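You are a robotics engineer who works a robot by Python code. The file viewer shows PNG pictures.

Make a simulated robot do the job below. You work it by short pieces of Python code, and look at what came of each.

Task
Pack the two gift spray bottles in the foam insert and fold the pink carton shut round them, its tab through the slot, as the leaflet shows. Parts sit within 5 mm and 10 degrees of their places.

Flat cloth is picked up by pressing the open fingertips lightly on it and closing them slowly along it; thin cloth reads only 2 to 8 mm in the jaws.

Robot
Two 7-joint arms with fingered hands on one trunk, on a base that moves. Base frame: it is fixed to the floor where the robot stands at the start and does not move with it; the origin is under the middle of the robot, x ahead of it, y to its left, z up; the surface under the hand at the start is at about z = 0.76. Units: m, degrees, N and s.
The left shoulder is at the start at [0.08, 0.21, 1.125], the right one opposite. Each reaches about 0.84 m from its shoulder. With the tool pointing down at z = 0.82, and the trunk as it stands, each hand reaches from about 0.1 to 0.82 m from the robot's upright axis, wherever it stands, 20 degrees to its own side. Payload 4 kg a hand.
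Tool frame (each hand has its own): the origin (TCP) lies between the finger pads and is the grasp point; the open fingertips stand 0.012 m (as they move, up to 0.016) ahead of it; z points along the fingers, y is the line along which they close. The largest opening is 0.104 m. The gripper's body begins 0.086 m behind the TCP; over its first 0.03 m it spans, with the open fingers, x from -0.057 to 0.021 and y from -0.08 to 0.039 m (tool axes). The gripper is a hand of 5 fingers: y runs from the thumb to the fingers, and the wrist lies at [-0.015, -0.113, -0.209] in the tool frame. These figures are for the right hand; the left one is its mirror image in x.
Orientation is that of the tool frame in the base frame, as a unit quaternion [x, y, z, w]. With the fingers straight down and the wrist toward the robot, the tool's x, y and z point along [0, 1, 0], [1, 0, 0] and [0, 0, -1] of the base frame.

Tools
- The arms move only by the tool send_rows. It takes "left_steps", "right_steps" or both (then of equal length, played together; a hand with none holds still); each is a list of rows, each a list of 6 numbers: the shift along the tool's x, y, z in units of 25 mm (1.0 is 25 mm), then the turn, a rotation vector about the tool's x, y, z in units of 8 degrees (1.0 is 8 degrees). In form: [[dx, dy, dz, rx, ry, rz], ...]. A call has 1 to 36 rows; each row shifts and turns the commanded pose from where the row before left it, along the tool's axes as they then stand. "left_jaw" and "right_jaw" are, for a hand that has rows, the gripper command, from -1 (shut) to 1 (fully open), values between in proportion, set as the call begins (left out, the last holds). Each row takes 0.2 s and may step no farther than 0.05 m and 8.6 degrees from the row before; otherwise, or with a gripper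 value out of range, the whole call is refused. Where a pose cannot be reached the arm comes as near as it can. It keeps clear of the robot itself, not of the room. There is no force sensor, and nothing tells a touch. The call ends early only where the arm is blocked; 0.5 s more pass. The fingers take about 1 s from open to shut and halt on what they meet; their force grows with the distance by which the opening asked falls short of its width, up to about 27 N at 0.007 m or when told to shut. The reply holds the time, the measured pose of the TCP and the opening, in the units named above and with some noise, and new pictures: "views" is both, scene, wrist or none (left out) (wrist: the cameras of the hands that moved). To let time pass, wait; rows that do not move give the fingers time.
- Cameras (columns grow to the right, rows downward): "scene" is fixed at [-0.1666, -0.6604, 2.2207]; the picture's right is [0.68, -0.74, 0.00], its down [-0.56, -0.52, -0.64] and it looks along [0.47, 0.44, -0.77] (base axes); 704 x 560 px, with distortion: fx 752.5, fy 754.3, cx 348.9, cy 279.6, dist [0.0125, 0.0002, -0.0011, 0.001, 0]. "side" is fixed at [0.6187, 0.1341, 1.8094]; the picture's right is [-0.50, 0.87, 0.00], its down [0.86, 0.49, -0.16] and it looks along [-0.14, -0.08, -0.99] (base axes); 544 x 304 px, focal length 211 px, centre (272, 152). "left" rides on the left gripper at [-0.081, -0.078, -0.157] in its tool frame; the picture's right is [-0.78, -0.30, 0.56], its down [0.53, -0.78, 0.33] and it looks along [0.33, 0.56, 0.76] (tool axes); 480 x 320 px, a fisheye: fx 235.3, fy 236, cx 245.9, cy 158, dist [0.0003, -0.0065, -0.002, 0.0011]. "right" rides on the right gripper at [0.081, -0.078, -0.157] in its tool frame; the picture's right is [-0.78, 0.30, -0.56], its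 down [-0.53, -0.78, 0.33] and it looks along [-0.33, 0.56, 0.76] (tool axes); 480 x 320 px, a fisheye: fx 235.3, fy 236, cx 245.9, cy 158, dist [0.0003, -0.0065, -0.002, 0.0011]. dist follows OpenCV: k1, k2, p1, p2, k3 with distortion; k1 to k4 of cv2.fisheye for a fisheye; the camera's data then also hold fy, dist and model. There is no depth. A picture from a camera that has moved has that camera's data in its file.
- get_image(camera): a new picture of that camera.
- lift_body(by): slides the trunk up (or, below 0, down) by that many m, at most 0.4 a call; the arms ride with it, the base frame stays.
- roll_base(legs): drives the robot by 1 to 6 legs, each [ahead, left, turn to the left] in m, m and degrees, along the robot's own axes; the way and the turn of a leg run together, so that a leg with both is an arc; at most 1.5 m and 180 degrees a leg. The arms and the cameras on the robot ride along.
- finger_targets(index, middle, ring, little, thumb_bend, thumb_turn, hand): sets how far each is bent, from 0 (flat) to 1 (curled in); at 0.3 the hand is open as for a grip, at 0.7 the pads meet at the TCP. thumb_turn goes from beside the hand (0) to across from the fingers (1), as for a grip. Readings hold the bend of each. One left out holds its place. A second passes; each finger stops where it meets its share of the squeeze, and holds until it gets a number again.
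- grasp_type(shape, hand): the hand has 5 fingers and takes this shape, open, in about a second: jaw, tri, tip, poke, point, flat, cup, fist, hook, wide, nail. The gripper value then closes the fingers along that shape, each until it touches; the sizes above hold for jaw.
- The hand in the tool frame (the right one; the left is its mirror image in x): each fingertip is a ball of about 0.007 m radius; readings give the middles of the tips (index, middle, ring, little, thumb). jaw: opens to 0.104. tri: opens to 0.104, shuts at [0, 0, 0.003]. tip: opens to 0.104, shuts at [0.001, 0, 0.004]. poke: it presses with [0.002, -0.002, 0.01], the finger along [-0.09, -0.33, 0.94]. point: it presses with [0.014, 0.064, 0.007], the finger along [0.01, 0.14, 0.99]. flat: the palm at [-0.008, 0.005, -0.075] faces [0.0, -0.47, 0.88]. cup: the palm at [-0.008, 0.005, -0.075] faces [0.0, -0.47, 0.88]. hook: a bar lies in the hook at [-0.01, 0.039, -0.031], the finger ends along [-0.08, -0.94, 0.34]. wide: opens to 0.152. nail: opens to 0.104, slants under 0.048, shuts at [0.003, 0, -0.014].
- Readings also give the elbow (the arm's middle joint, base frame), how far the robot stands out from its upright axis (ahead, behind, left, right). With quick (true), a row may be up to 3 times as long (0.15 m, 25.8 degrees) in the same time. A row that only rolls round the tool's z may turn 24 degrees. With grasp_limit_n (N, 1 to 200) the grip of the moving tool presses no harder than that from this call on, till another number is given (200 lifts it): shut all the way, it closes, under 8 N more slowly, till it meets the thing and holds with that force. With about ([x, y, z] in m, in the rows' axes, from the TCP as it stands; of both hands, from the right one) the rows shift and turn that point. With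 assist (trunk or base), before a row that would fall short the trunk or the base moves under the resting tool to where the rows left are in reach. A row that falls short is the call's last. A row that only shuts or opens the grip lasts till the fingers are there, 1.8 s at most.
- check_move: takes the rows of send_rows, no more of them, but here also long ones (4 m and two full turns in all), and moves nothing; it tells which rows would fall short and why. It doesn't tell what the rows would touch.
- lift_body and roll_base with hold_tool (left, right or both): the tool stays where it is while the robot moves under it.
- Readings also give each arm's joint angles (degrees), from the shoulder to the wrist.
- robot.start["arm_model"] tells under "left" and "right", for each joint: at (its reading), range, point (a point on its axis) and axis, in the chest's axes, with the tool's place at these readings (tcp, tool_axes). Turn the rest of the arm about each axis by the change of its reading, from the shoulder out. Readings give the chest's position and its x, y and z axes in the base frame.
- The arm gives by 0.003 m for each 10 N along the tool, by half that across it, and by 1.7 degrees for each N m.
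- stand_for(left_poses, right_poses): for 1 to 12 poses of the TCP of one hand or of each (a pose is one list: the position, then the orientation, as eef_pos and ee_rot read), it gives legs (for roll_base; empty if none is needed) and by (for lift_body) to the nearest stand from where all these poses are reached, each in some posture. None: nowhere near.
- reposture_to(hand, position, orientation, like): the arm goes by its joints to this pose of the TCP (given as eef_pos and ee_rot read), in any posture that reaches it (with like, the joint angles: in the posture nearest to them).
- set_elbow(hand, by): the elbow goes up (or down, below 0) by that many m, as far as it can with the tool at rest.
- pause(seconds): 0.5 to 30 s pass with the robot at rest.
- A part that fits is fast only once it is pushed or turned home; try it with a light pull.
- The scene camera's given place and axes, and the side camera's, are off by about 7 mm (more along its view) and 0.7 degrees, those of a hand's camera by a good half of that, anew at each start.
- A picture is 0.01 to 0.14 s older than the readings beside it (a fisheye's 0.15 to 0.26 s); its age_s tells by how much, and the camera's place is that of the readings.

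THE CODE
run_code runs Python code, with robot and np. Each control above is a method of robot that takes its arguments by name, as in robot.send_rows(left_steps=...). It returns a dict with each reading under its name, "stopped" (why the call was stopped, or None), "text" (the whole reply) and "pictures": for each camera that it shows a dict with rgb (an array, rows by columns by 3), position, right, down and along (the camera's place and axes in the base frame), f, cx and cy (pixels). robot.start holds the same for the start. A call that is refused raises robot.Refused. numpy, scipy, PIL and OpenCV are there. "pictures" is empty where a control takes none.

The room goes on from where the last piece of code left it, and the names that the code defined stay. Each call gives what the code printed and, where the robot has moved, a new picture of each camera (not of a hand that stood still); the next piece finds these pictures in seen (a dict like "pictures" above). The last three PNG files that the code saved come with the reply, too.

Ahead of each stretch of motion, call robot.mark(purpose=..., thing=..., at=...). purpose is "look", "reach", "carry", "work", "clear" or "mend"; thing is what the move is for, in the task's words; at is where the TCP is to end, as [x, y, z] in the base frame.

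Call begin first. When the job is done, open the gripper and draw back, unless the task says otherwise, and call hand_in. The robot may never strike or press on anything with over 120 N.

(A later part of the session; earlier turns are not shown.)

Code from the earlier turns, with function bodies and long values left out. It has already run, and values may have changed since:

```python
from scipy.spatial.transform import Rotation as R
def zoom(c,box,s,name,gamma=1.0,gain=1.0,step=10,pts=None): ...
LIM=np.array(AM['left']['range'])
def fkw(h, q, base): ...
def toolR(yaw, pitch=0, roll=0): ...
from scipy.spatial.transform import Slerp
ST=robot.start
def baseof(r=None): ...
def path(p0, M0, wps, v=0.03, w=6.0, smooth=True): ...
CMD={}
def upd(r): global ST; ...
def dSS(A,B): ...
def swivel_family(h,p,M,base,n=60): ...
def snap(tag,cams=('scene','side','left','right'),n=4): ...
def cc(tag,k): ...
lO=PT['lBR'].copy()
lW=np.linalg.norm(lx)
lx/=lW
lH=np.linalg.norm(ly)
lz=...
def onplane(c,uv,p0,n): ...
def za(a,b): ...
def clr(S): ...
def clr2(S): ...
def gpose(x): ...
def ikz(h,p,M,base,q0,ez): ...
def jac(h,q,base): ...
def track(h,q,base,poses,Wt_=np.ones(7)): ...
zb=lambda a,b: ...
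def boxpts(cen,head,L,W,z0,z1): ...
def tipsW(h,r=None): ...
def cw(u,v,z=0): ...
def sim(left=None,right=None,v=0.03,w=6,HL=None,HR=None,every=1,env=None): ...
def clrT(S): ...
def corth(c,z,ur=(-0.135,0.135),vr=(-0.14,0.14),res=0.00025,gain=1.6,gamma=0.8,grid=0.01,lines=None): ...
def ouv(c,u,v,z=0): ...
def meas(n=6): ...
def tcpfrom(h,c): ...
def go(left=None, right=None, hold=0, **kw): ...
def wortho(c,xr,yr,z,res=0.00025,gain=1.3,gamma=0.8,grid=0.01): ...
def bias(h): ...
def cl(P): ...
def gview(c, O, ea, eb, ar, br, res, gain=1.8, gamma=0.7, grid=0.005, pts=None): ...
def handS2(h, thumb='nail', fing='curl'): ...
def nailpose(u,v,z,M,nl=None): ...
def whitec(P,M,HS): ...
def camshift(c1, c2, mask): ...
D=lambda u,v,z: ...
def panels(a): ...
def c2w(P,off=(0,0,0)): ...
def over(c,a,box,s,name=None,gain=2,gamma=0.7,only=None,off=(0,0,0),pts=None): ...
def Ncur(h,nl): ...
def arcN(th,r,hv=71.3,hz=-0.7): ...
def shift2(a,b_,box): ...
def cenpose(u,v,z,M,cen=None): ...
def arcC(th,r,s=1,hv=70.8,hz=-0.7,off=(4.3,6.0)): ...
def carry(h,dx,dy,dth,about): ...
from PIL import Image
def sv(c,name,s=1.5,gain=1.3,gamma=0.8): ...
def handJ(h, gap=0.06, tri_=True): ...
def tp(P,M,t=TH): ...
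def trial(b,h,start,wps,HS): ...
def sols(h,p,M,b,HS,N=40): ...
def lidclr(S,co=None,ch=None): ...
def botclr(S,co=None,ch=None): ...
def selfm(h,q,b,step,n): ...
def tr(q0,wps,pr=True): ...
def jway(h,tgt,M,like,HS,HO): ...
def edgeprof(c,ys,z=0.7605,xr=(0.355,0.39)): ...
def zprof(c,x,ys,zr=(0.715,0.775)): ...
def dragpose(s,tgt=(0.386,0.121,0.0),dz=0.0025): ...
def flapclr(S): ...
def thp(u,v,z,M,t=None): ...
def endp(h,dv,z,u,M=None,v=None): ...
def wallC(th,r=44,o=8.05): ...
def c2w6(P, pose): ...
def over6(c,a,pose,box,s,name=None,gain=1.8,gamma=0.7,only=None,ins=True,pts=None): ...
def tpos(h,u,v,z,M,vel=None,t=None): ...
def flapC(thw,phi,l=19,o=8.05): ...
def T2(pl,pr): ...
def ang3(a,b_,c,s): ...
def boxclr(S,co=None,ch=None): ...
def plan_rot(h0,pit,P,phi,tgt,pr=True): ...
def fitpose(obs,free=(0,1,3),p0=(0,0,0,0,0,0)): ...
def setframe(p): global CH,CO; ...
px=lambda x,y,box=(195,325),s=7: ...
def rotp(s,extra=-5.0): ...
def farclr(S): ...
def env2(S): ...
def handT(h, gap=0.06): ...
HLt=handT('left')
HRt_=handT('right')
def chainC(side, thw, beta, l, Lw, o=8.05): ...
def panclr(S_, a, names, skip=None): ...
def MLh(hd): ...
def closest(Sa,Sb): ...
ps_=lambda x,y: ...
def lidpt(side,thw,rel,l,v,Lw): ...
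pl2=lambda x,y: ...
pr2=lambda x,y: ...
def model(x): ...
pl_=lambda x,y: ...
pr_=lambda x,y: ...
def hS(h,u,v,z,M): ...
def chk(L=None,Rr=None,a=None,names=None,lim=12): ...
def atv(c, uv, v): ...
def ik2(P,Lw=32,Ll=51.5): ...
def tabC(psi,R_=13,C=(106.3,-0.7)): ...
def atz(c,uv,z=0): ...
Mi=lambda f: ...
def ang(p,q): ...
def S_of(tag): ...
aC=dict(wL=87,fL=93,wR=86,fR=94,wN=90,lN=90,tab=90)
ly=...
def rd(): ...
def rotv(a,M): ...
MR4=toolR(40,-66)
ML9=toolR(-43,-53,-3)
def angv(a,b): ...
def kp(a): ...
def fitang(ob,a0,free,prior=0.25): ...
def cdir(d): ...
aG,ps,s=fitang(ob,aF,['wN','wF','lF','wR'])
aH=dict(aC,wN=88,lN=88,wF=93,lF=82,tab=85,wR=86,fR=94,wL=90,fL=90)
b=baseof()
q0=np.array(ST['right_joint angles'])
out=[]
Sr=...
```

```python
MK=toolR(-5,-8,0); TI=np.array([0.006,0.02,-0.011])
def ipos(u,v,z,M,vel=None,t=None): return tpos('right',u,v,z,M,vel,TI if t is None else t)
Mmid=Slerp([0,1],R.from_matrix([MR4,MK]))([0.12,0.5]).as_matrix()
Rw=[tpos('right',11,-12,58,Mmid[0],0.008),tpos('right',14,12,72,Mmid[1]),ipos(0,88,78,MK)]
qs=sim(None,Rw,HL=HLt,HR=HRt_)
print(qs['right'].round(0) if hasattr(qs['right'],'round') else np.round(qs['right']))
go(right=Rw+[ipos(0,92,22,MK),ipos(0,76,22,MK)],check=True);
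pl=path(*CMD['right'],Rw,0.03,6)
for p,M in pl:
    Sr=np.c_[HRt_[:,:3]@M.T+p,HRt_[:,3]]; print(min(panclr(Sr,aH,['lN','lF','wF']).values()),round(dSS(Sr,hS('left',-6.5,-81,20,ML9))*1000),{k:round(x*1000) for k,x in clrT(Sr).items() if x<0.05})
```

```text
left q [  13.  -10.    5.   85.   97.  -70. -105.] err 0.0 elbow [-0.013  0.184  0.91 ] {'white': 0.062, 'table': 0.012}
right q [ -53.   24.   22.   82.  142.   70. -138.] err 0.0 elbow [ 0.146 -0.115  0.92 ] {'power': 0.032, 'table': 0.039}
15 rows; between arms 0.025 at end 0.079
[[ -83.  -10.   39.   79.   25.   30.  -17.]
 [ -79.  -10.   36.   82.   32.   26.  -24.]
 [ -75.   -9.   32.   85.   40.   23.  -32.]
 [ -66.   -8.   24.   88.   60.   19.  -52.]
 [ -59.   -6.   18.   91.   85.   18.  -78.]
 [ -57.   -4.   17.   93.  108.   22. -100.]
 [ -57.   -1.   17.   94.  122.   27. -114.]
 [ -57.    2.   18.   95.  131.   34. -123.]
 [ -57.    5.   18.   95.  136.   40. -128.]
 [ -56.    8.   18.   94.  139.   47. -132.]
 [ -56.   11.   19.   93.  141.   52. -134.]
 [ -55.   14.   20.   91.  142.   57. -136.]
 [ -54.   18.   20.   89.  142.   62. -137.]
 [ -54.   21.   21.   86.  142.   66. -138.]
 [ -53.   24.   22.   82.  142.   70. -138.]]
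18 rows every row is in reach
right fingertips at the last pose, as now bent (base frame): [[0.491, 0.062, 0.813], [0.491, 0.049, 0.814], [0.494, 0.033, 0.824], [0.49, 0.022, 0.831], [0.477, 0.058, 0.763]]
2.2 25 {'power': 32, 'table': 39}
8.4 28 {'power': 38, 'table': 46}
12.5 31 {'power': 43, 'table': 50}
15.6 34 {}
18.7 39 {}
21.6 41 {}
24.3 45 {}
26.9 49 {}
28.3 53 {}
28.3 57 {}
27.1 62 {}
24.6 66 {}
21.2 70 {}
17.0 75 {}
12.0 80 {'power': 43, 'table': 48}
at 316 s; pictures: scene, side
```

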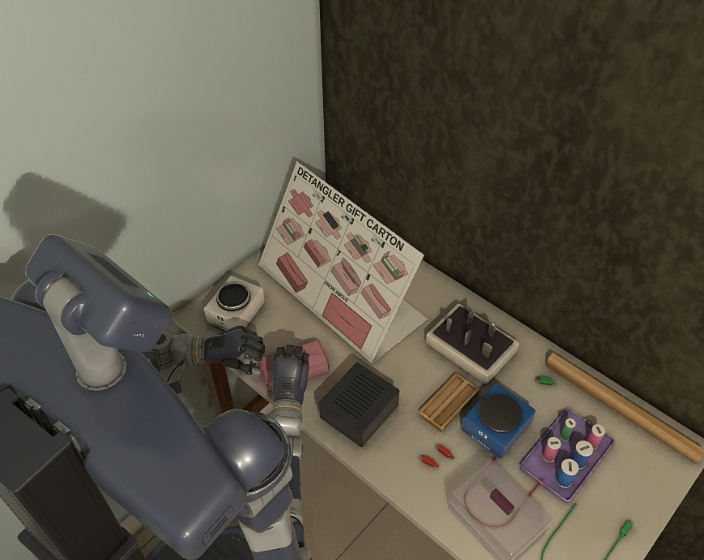

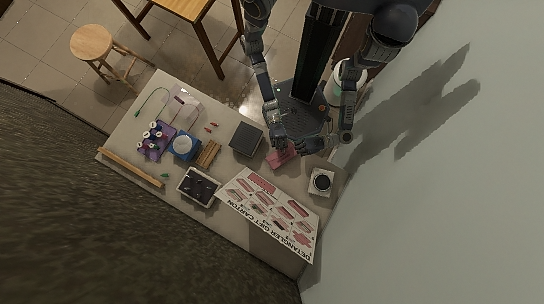

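```python
Rw=[tpos('right',11,-12,58,Mmid[0],0.008),tpos('right',14,12,76,Mmid[1]),ipos(0,92,86,MK)]
robot.mark(purpose='reach',thing='far end wall of the carton',at=Rw[-1][0].tolist())
go(right=Rw,quiet=True)
r=upd(robot.grasp_type(shape='hook',hand='right'))
print(np.round(ST['right_fingertips'],4)); print(cl(tipsW('right')).round(1)); rd(); print(ST['right_joint angles'])
S=snap('e3',n=5)
zoom(S['right'],(120,100,360,320),4,'b.png',gain=1.5,gamma=0.8)
zoom(S['left'],(190,130,370,300),5,'c.png',gain=1.6,gamma=0.8)
zoom(S['scene'],(240,320,350,410),8,'a.png',gain=1.5,gamma=0.8)
```

```text
right 15 rows; err mm [-0.2  1.1  1.4] deg [0.  0.  0.3]
[[ 0.0078  0.0344 -0.0147]
 [-0.0103  0.0399 -0.0067]
 [-0.0283  0.0321 -0.0151]
 [-0.0481  0.0232 -0.0296]
 [ 0.047   0.0499 -0.0422]]
[[ -8.3 104.   91.5]
 [  6.  117.   84.4]
 [ 26.  115.7  91.6]
 [ 48.4 113.2 104.7]
 [-48.9  99.8 120.9]]
L [ -6.5 -79.7  21.8] [-0.0005 -0.0374  0.0024] R [-48.9  99.8 120.9] [ 0.047   0.0499 -0.0422]
[-50.6, 24.3, 19.5, 84.0, 142.7, 72.2, -139.0]
at 321 s; pictures: scene, right, side, b.png, c.png, a.png
```

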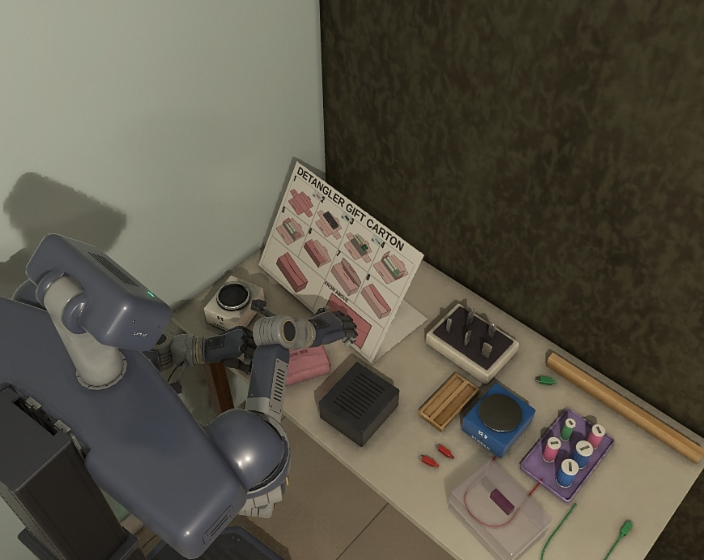

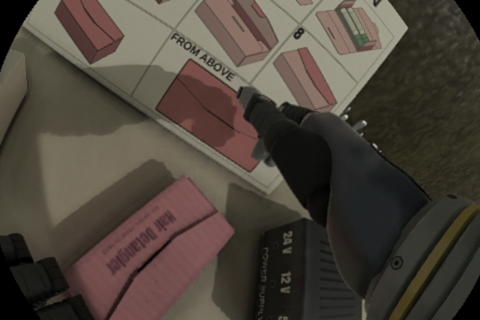

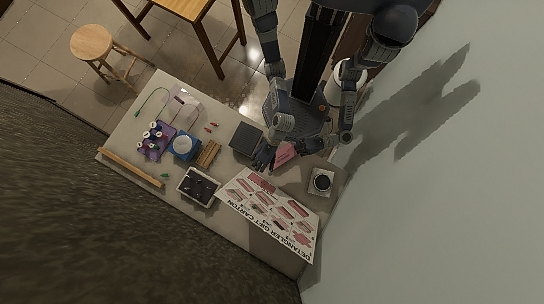

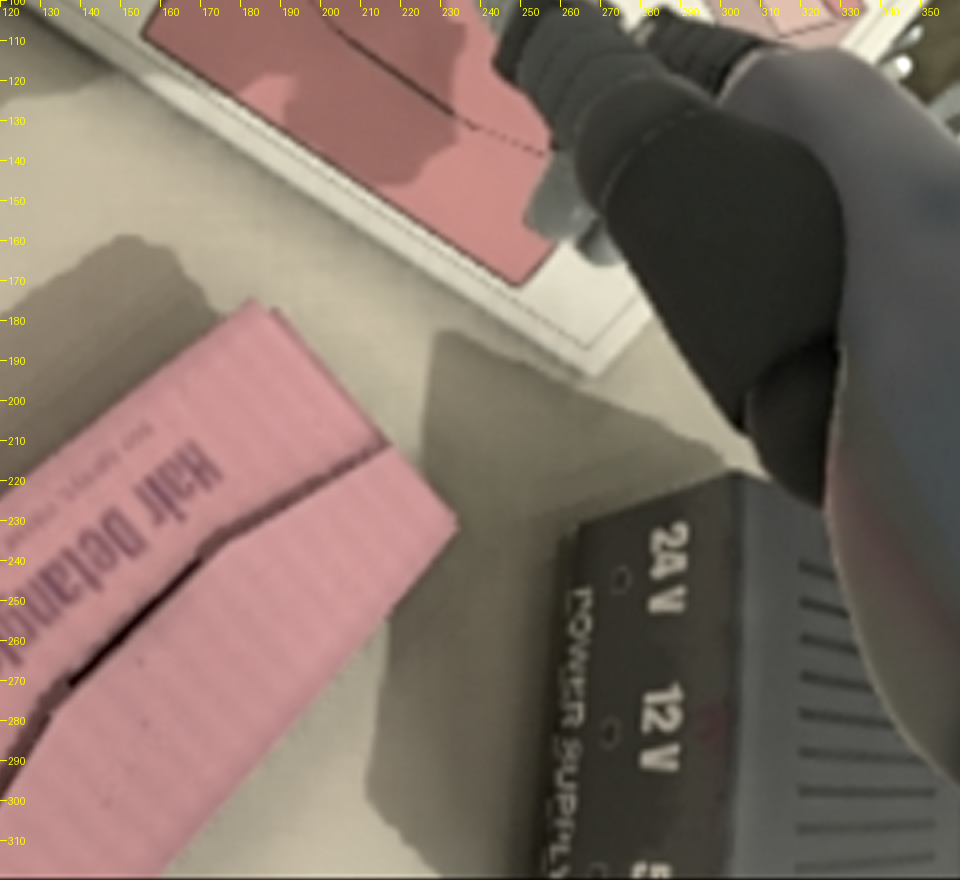

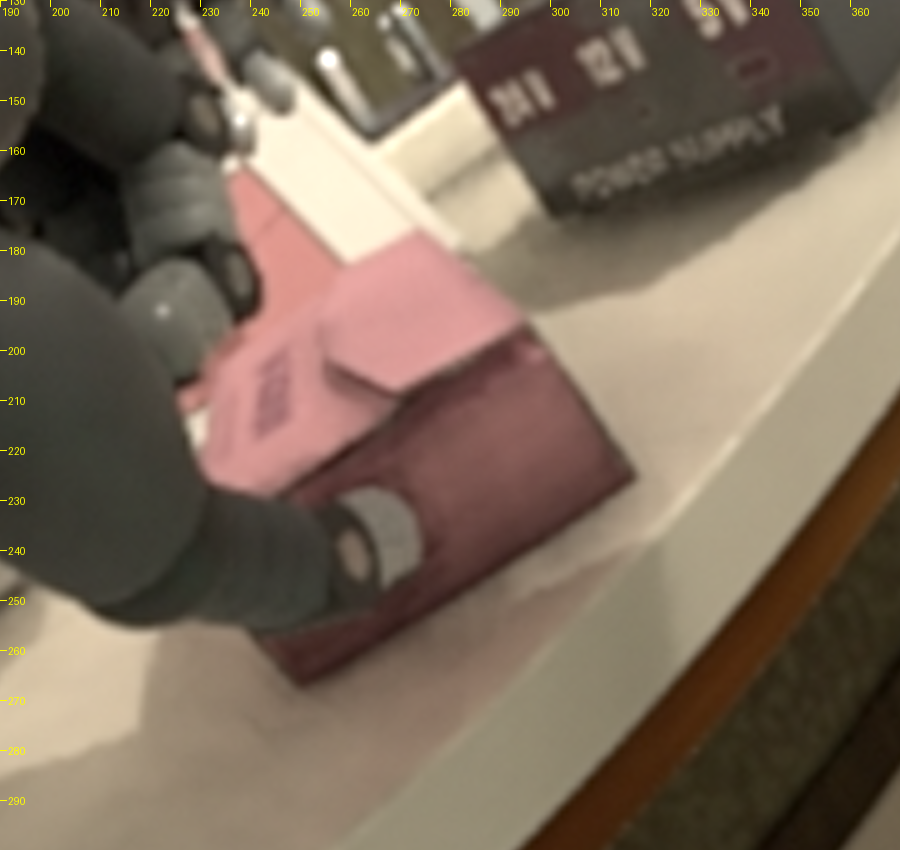

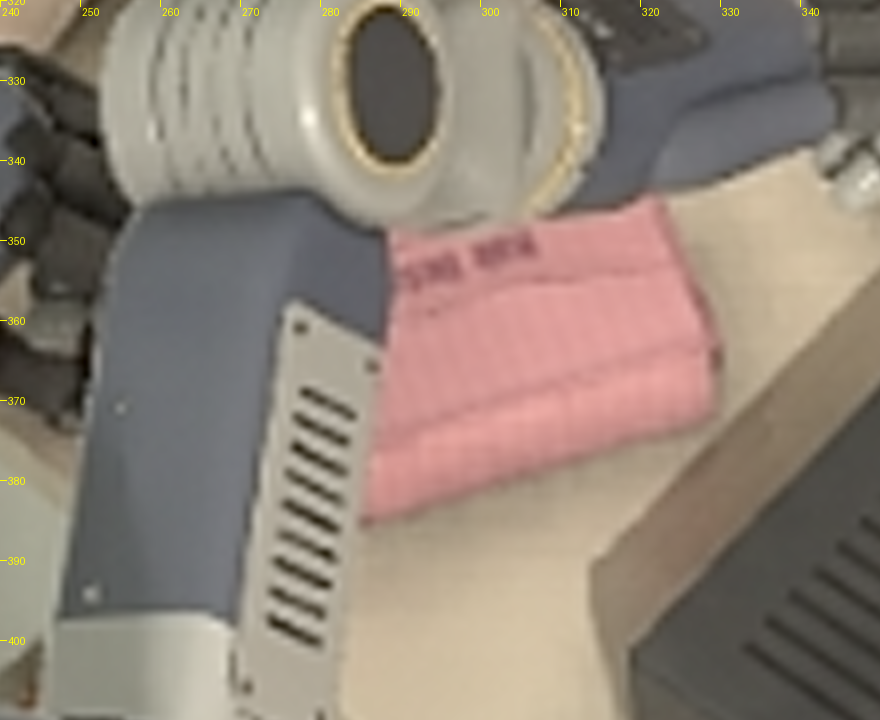

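```python
zoom(S['right'],(170,165,245,240),12,'a.png',gain=1.3,gamma=0.9,step=5)
zoom(S['left'],(245,170,325,240),12,'c.png',gain=1.5,gamma=0.8,step=5)
zoom(S['right'],(40,160,250,320),4.5,'b.png',gain=1.3,gamma=0.9)
print(cl(S['right']['position']))
```

```text
[-23.80478275 -42.96945809 216.45245872]
at 321 s; pictures: a.png, c.png, b.png
```

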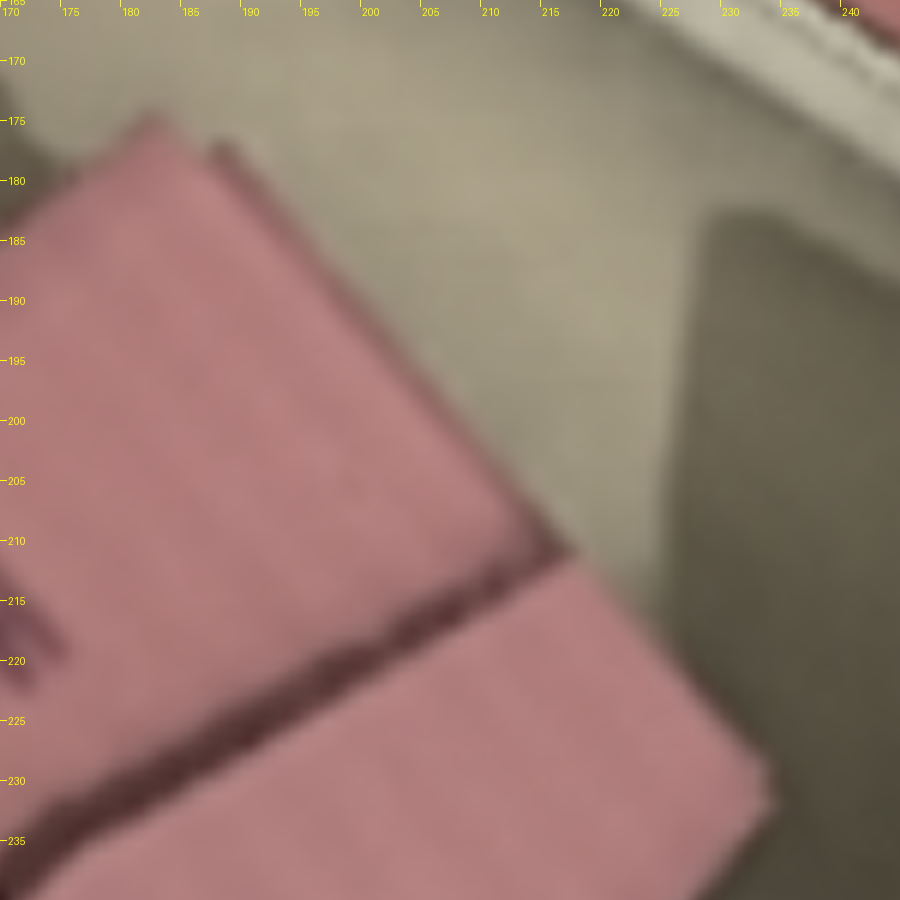

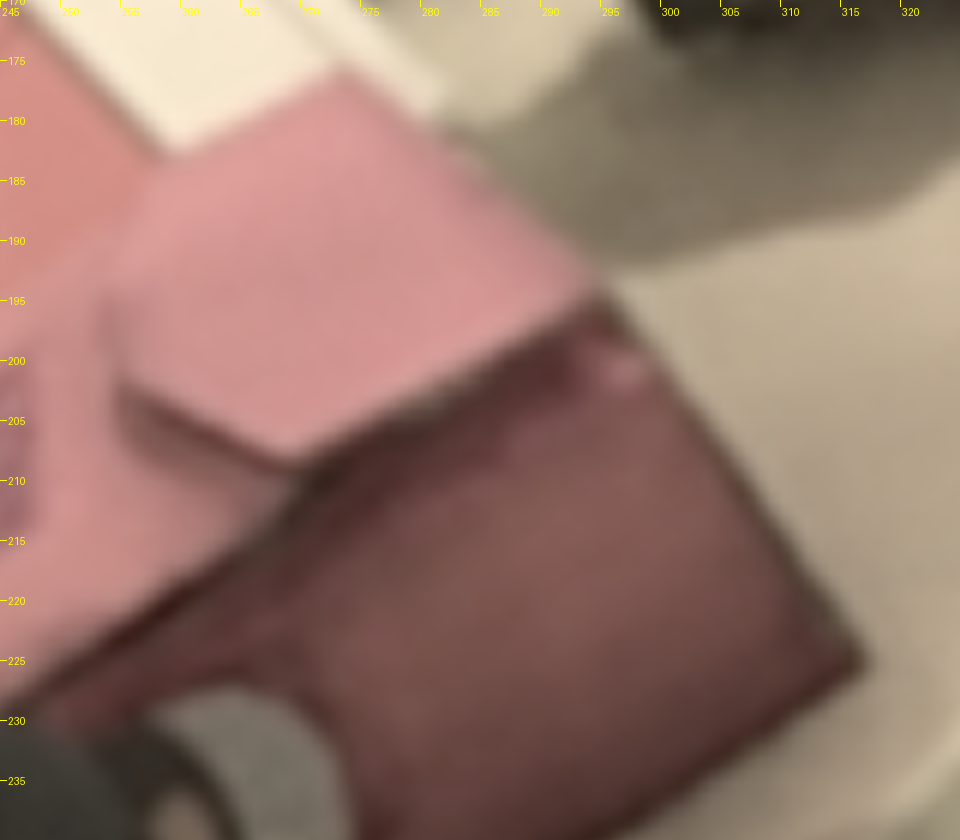

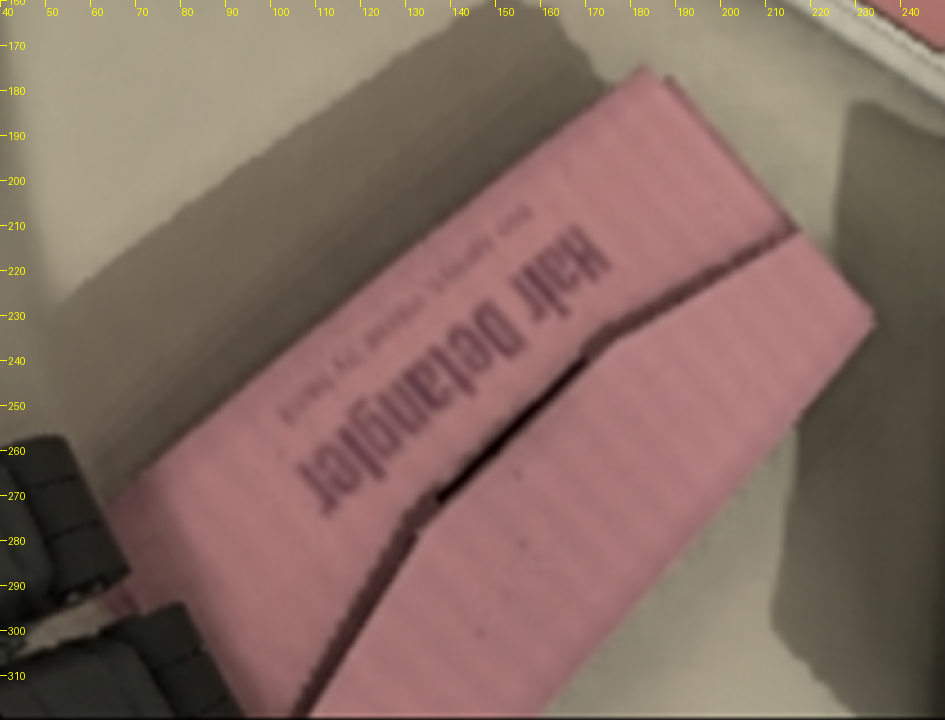

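```python
_kp=kp
def kp(a):
    o=_kp(a); Pn=panels(a)
    o['LTN']=Pn['wL'][1]+[0,0.5,0.5]; o['te-']=Pn['lF'][2]+[0,0,0.5]; o['tc+']=Pn['lF'][4]+[0,0,0.6]
    return o
ob={'left':{'fwT-':(295,194.5),'fwF-':(317.3,225),'eFN':(250.3,267),'tc-':(269,209.3),'fwT+':(273.5,175.3),'tc+':(259.5,183)},
    'right':{'nwT+':(182.7,173.8),'LTN':(188.3,176.3),'tc+':(217.7,211),'fwT+':(234,229),'te+':(176,234.5),'te-':(133,277.5)}}
aJ,ps,s=fitang(ob,dict(aG,wN=87,lN=89),['wF','lF','wL']); print(s.fun.round(1))
aJ['lN']=89; aJ['fR']=180-aJ['wR']; aJ['fL']=180-aJ['wL']
over6(S['left'],aJ,ps[0],(215,165,330,280),8,'a.png',gain=2,gamma=0.7,only=['wN','lN','wF','lF','wR'],ins=False)
over6(S['right'],aJ,ps[1],(40,160,250,320),4.5,'b.png',gain=1.3,gamma=0.9,only=['wN','lN','lN1','wF','lF','wL'],ins=False)
zoom(S['left'],(215,165,330,280),8,'c.png',gain=2.4,gamma=0.7)
```

```text
{'wF': (np.float64(94.7), np.float64(0.8)), 'lF': (np.float64(80.2), np.float64(1.6)), 'wL': (np.float64(84.4), np.float64(1.9))} [array([-1.7,  2.8,  1.1, -0.3,  0.5, -0.3]), array([ 0.8,  1.1,  3.7,  0.2,  0.1, -0.3])] rms 0.93
[-0.1  0.2  0.7  0.3  0.6 -0.1 -0.8 -0.4  0.7 -0.4 -1.2  0.3  0.5 -0.3
  0.1  0.2 -0.3 -0.5 -0.7  0.1 -1.3  0.8  1.7 -2.2  2.5  1.7 -2.   0.1
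 -0.3  0.3  0.6 -0.4  0.6  0.5]
at 321 s; pictures: a.png, b.png, c.png
```

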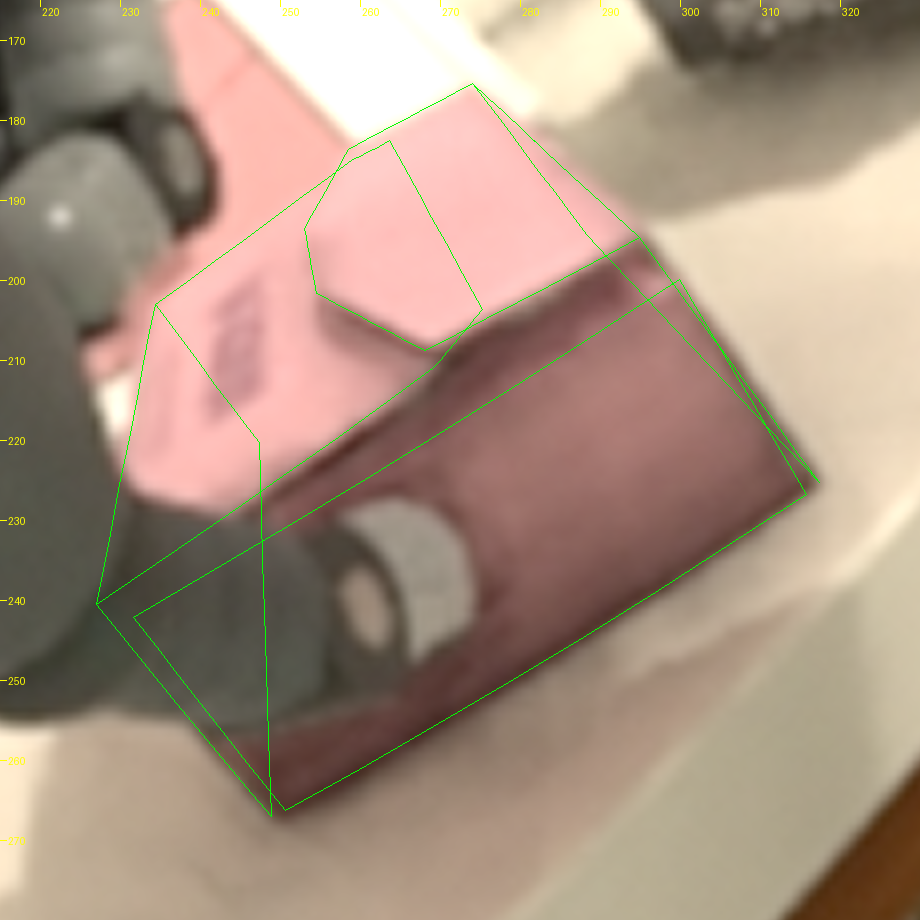

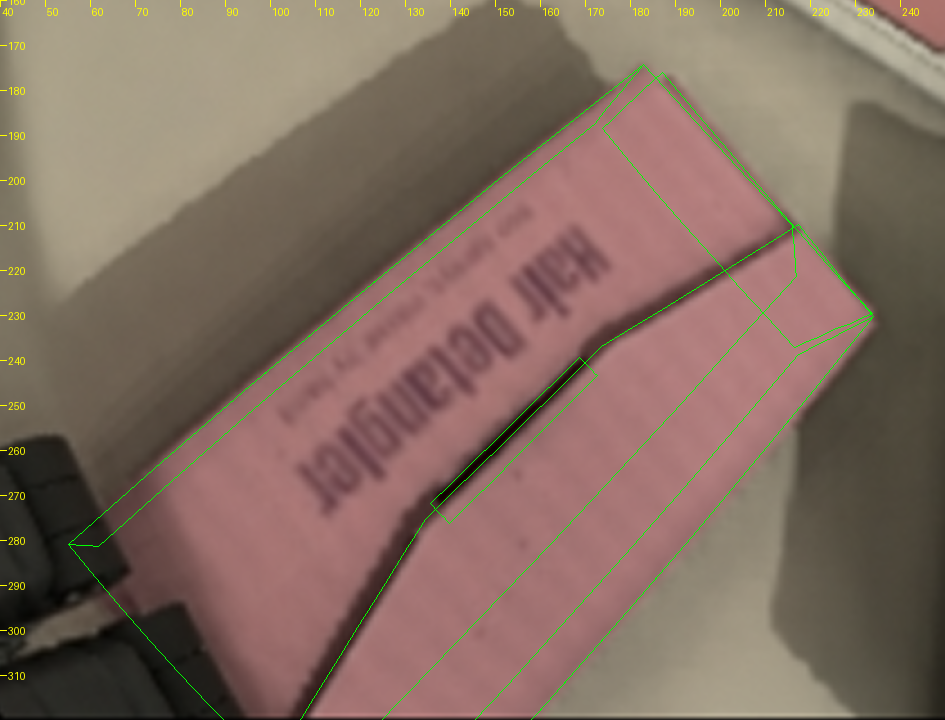

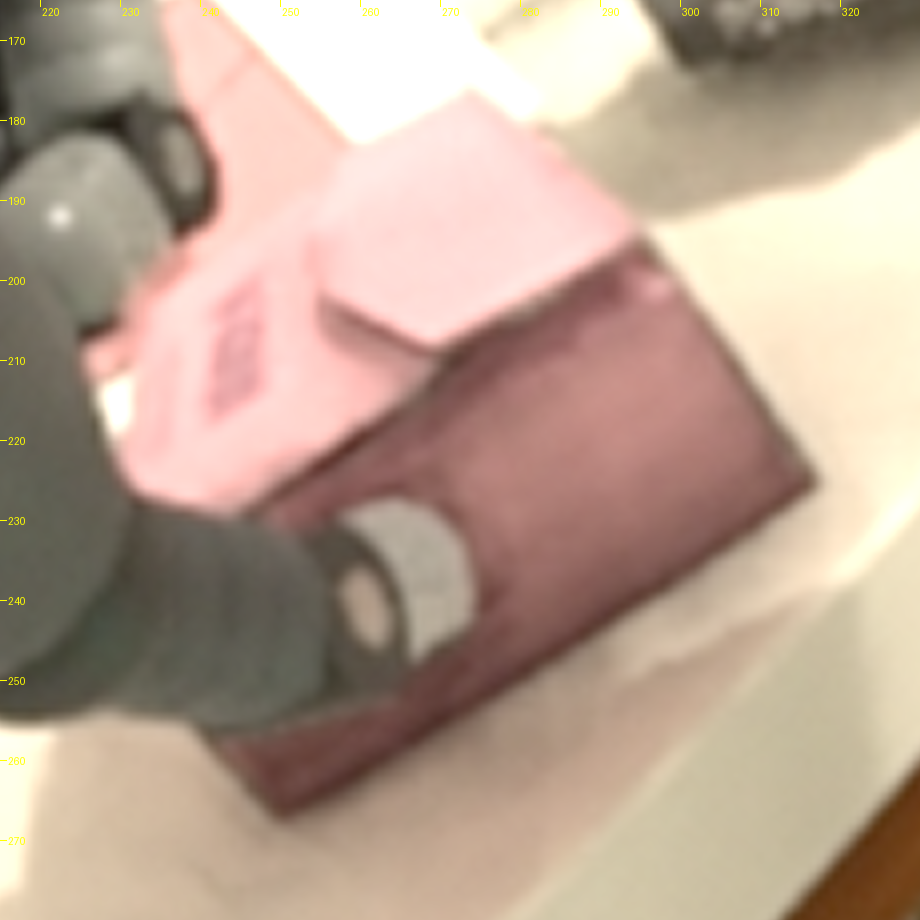

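```python
S2=S_of('e2'); S1=S_of('e1')
ims=[zoom(x['left'],(260,180,325,240),7,None,gain=2.2,gamma=0.8,step=5) for x in(S1,S2,S)]
I=Image.new('RGB',(sum(i.width for i in ims),ims[0].height))
x=0
for i in ims: I.paste(i,(x,0)); x+=i.width
I.save('a.png')
ims=[zoom(x['left'],(225,215,290,275),7,None,gain=2.6,gamma=0.8,step=5) for x in(S1,S2,S)]
I=Image.new('RGB',(sum(i.width for i in ims),ims[0].height))
x=0
for i in ims: I.paste(i,(x,0)); x+=i.width
I.save('b.png')
zoom(S['right'],(30,250,130,320),10,'c.png',gain=2,gamma=0.8,step=5)
```

```text
at 321 s; pictures: a.png, b.png, c.png
```

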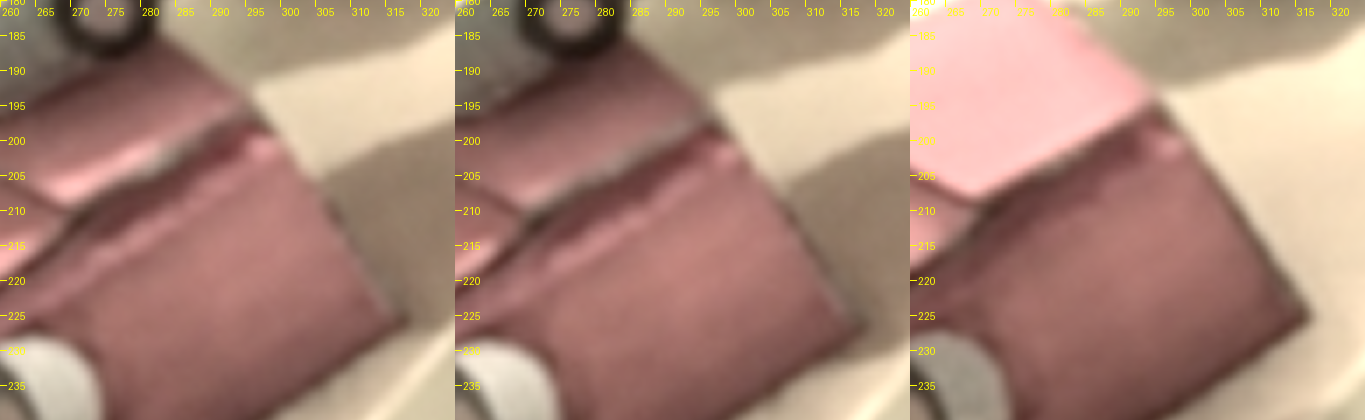

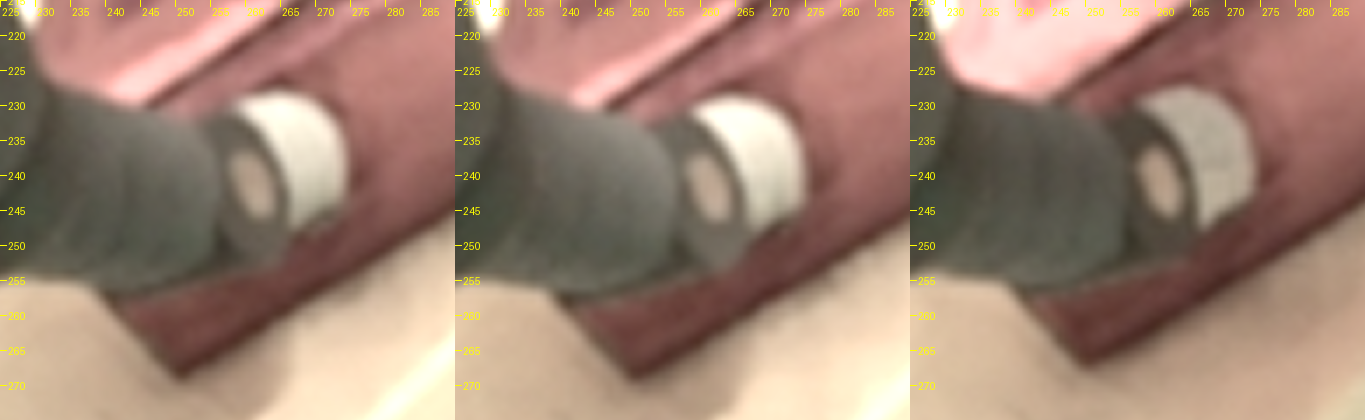

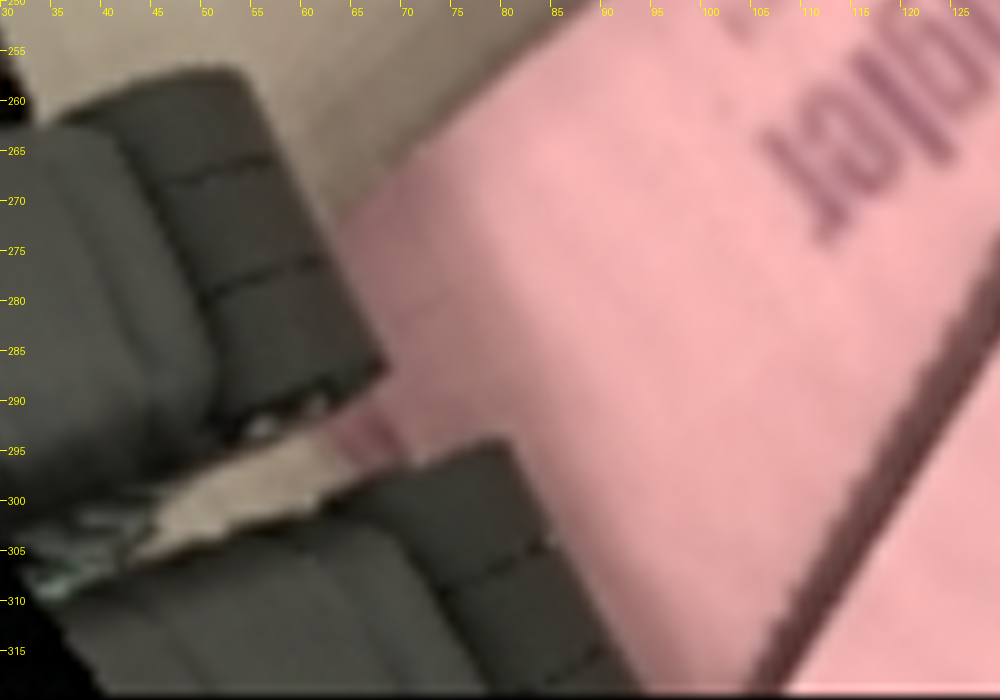

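```python
TI=np.array(ST['right_fingertips'][0]); MK2=toolR(-5,0,0)
tp=np.array(ST['right_fingertips'])
HK=[HRt_[:17],HRt_[81:]]
for i in range(4):
    mcp=HRt_[17+12*i,:3]; t=tp[i]; pip=np.array([t[0],t[1]+0.027,t[2]-0.033]); dip=np.array([t[0],t[1]+0.018,t[2]-0.009])
    for a_,b_ in((mcp,pip),(pip,dip),(dip,t)): HK.append(np.c_[np.linspace(a_,b_,4),np.full(4,0.009)])
HK.append(np.c_[np.linspace(HRt_[65,:3],tp[4],7),np.linspace(0.018,0.009,7)])
HK=np.vstack(HK); print(HK[:,:3].min(0).round(3),HK[:,:3].max(0).round(3))
Rw=[ipos(-5,93,50,MK2,0.02),ipos(-5,91,25,MK2,0.008),ipos(-5,85,23,MK2,0.003),ipos(-5,79,23,MK2,0.0015)]
pl=path(*CMD['right'],Rw,0.03,6); SLh=hS('left',-6.5,-76,21,ML9)
for p,M in pl:
    Sr=np.c_[HK[:,:3]@M.T+p,HK[:,3]]; print(cl(p+M@TI).round(0),min(panclr(Sr,aH,['lN','lF','wF','wN']).values()),round(dSS(Sr,SLh)*1000),{k:round(x*1000) for k,x in clrT(Sr).items() if x<0.05})
qs=sim(None,Rw,HL=HLt,HR=HK)
```

```text
[-0.048 -0.113 -0.209] [ 0.085  0.067 -0.007]
[-6. 98. 66.] 32.7 76 {'leaf': 47, 'power': 22, 'table': 50}
[-5. 94. 49.] 18.0 68 {'leaf': 40, 'power': 20, 'table': 32}
[-5. 93. 39.] 13.5 60 {'leaf': 36, 'power': 20, 'table': 22}
[-5. 93. 32.] 12.5 52 {'leaf': 32, 'power': 20, 'table': 15}
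[-5. 92. 26.] 13.3 47 {'leaf': 30, 'power': 21, 'table': 9}
[-5. 92. 24.] 13.7 45 {'leaf': 29, 'power': 21, 'table': 7}
[-5. 90. 22.] 12.8 43 {'leaf': 30, 'power': 21, 'table': 5}
[-5. 88. 22.] 11.2 42 {'leaf': 31, 'power': 22, 'table': 5}
[-5. 86. 22.] 9.6 41 {'leaf': 33, 'power': 23, 'table': 5}
[-5. 84. 22.] 8.3 41 {'leaf': 34, 'power': 24, 'table': 5}
[-5. 83. 22.] 7.2 40 {'leaf': 36, 'power': 24, 'table': 5}
[-5. 81. 22.] 6.2 40 {'leaf': 37, 'power': 25, 'table': 5}
[-5. 80. 22.] 5.4 39 {'leaf': 38, 'power': 25, 'table': 5}
left q [  13.  -11.    5.   85.   97.  -70. -105.] err 0.0 elbow [-0.013  0.184  0.911] {'white': 0.062, 'table': 0.012}
right q [ -51.   23.   21.   76.  147.   70. -136.] err 0.0 elbow [ 0.148 -0.12   0.919] {'leaf': 0.029, 'power': 0.02, 'table': 0.005}
13 rows; between arms 0.042 at end 0.042
at 321 s; pictures: none, as the robot has not moved
```

```python
Rw=[ipos(-5,93,50,MK2,0.02),ipos(-5,91,26,MK2,0.008),ipos(-5,84,24,MK2,0.003)]
robot.mark(purpose='reach',thing='far end wall of the carton',at=Rw[-1][0].tolist())
go(right=Rw,quiet=True)
robot.mark(purpose='work',thing='end walls of the carton squeezed square',at=ipos(-5,79.5,24,MK2)[0].tolist())
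go(right=[ipos(-5,79.5,24,MK2,0.0012)],left=[tpos('left',-6.4,-76,22,ML9,0.0012)],hold=1,quiet=True)
print(np.round(ST['right_fingertips'][:2],4),cl(tipsW('right')[:2]).round(1)); rd()
S=snap('e4',n=5)
zoom(S['right'],(130,90,310,260),5,'b.png',gain=1.5,gamma=0.8)
zoom(S['left'],(215,165,330,280),8,'c.png',gain=2,gamma=0.8)
```

```text
right 9 rows; err mm [2.  0.6 1.7] deg [-0.3 -0.1 -0.1]
left 5 rows; err mm [0.3 0.1 4.2] deg [-0.1  0.1 -0.4]
right 5 rows; err mm [-0.6 -0.1  1.6] deg [-0.5 -0.3 -0.1]
[[ 0.0079  0.0329 -0.0161]
 [-0.01    0.0369 -0.0101]] [[-4.7 78.4 25.7]
 [10.4 88.8 19.8]]
L [ -7.4 -75.4  24. ] [-0.0005 -0.0374  0.0024] R [-48.2  76.6  50.6] [ 0.0487  0.0477 -0.0413]
at 324 s; pictures: scene, right, left, side, b.png, c.png
```

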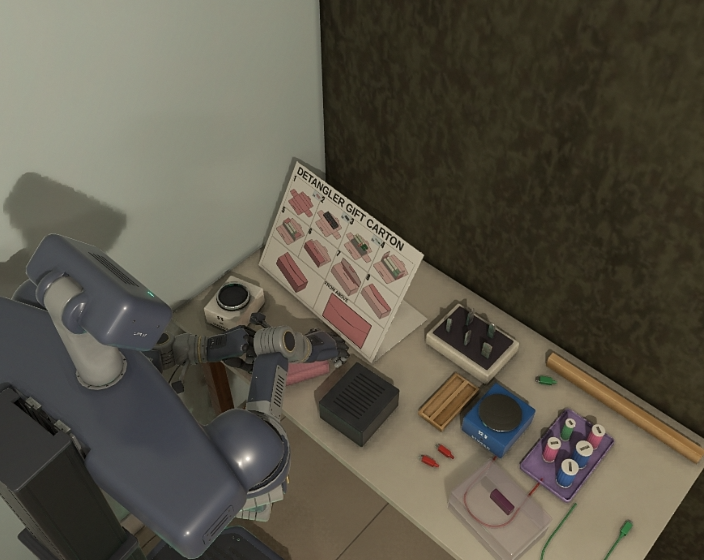

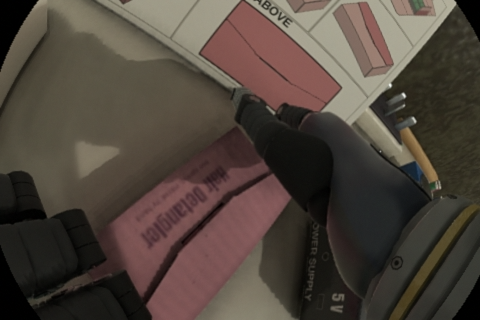

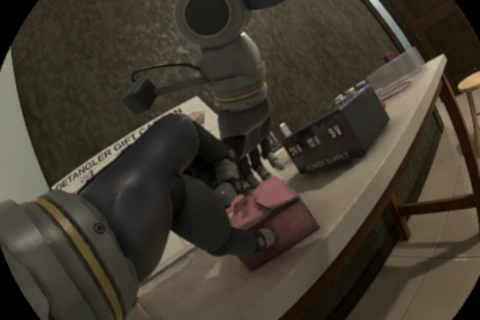

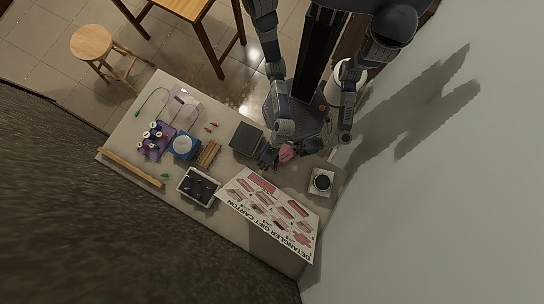

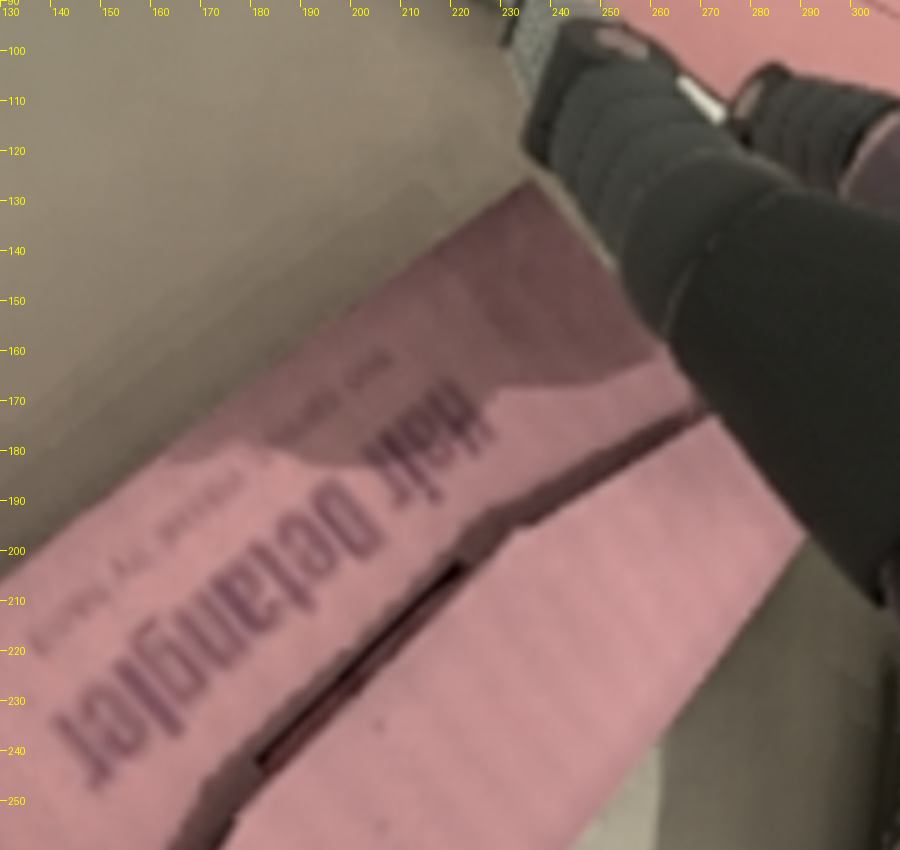

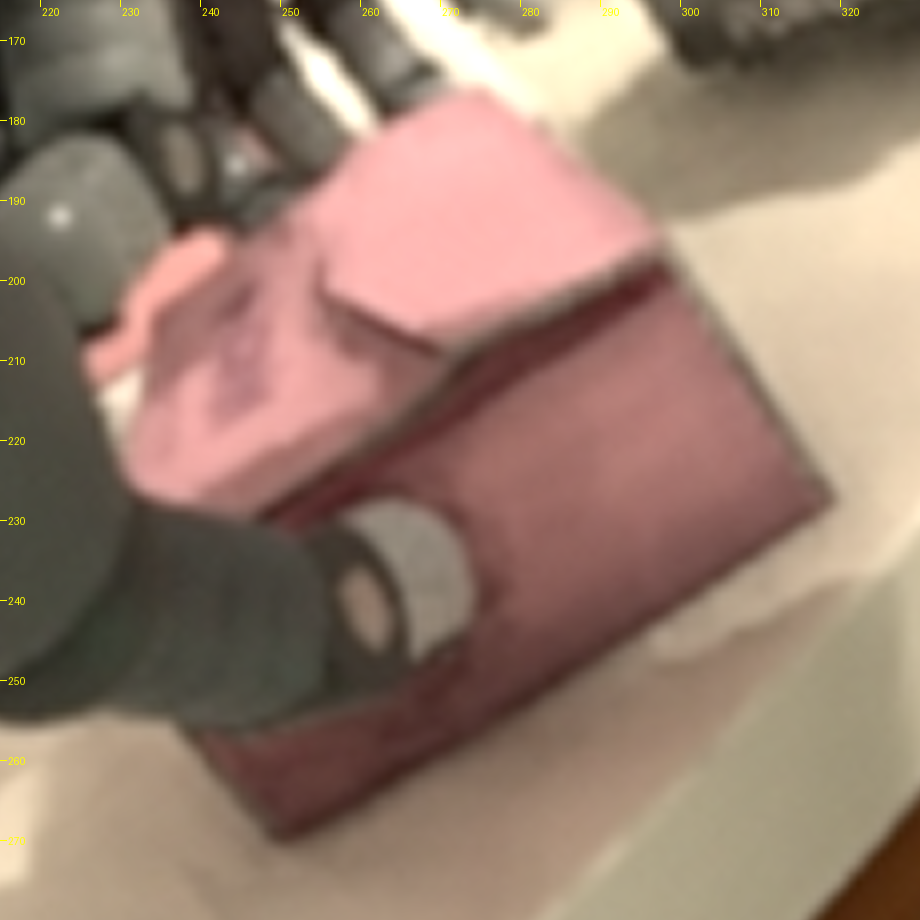

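```python
S3=S_of('e3')
ims=[zoom(x['left'],(245,180,325,240),8.5,None,gain=1.8,gamma=0.8,step=5) for x in(S3,S)]
I=Image.new('RGB',(sum(i.width for i in ims),ims[0].height))
x=0
for i in ims: I.paste(i,(x,0)); x+=i.width
I.save('a.png')
zoom(S['right'],(50,170,250,320),5,'b.png',gain=1.7,gamma=0.8)
print(cl(S['right']['position']),cl(S['left']['position']))
```

```text
[-29.9073034  -49.66724721 163.9401434 ] [  16.64800506 -251.94548569   90.59226296]
at 324 s; pictures: a.png, b.png
```

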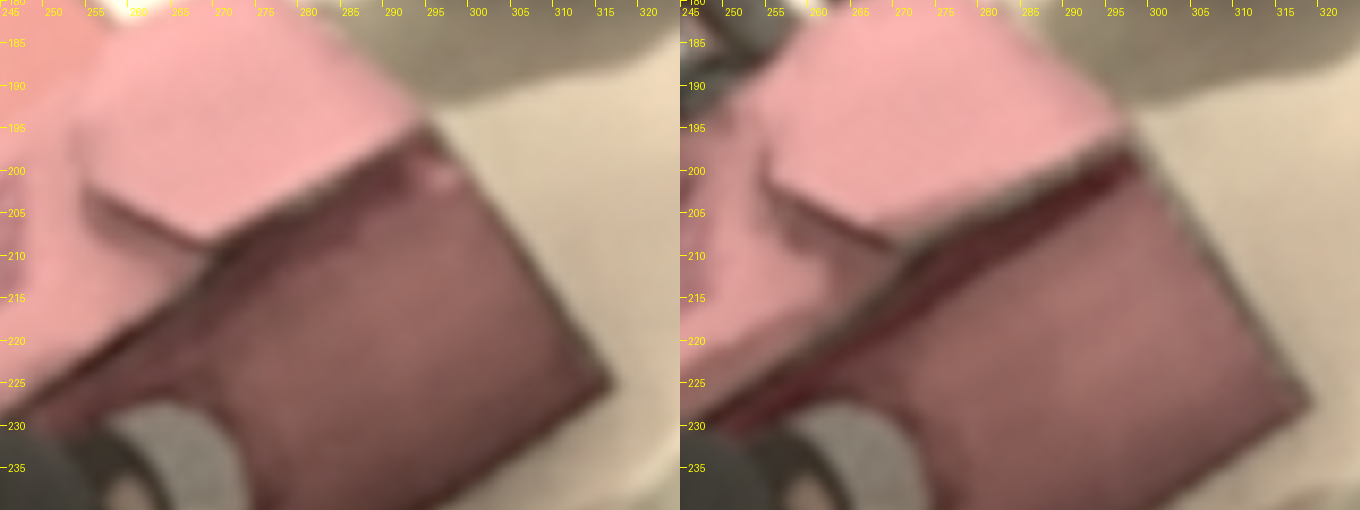

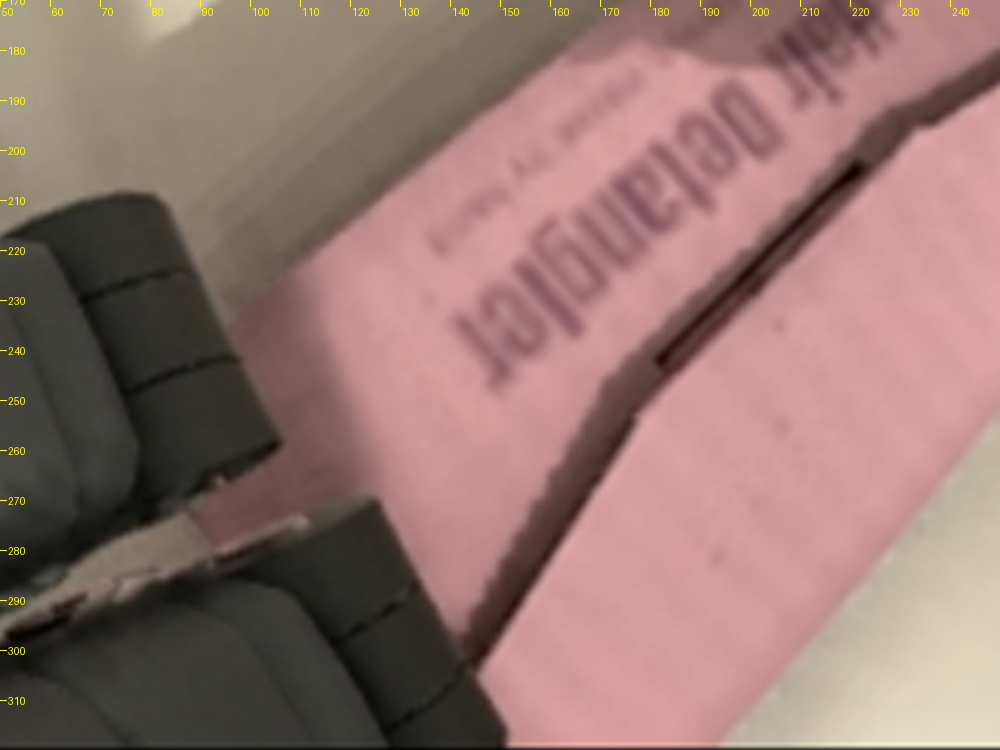

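```python
Rw=[ipos(-5,90,25,MK2,0.004),ipos(-3,93,50,MK2,0.015),ipos(0,100,92,MK2,0.025)]
Lw=[tpos('left',-6.4,-87,23,ML9,0.004),tpos('left',-12,-95,45,ML9,0.012)]
robot.mark(purpose='clear',thing='end walls of the carton',at=Rw[-1][0].tolist())
go(right=Rw,left=Lw,hold=1,quiet=True)
rd()
S=snap('e5',n=5)
zoom(S['right'],(40,140,260,320),4.5,'b.png',gain=1.4,gamma=0.8)
zoom(S['left'],(215,165,335,300),7,'c.png',gain=2,gamma=0.8)
print(cl(S['right']['position']),cl(S['left']['position']))
```

```text
left 8 rows; err mm [0.8 0.  2.7] deg [-0.1 -0.  -0.3]
right 8 rows; err mm [-1.2 -1.   2. ] deg [-0.3 -0.3 -0.1]
L [-13.1 -93.9  45.5] [-0.0005 -0.0374  0.0024] R [-42.   96.9 119.1] [ 0.0487  0.0477 -0.0413]
[-24.46424704 -30.69146873 232.84090719] [  10.77430413 -271.37439164  114.19360311]
at 326 s; pictures: scene, right, left, side, b.png, c.png
```

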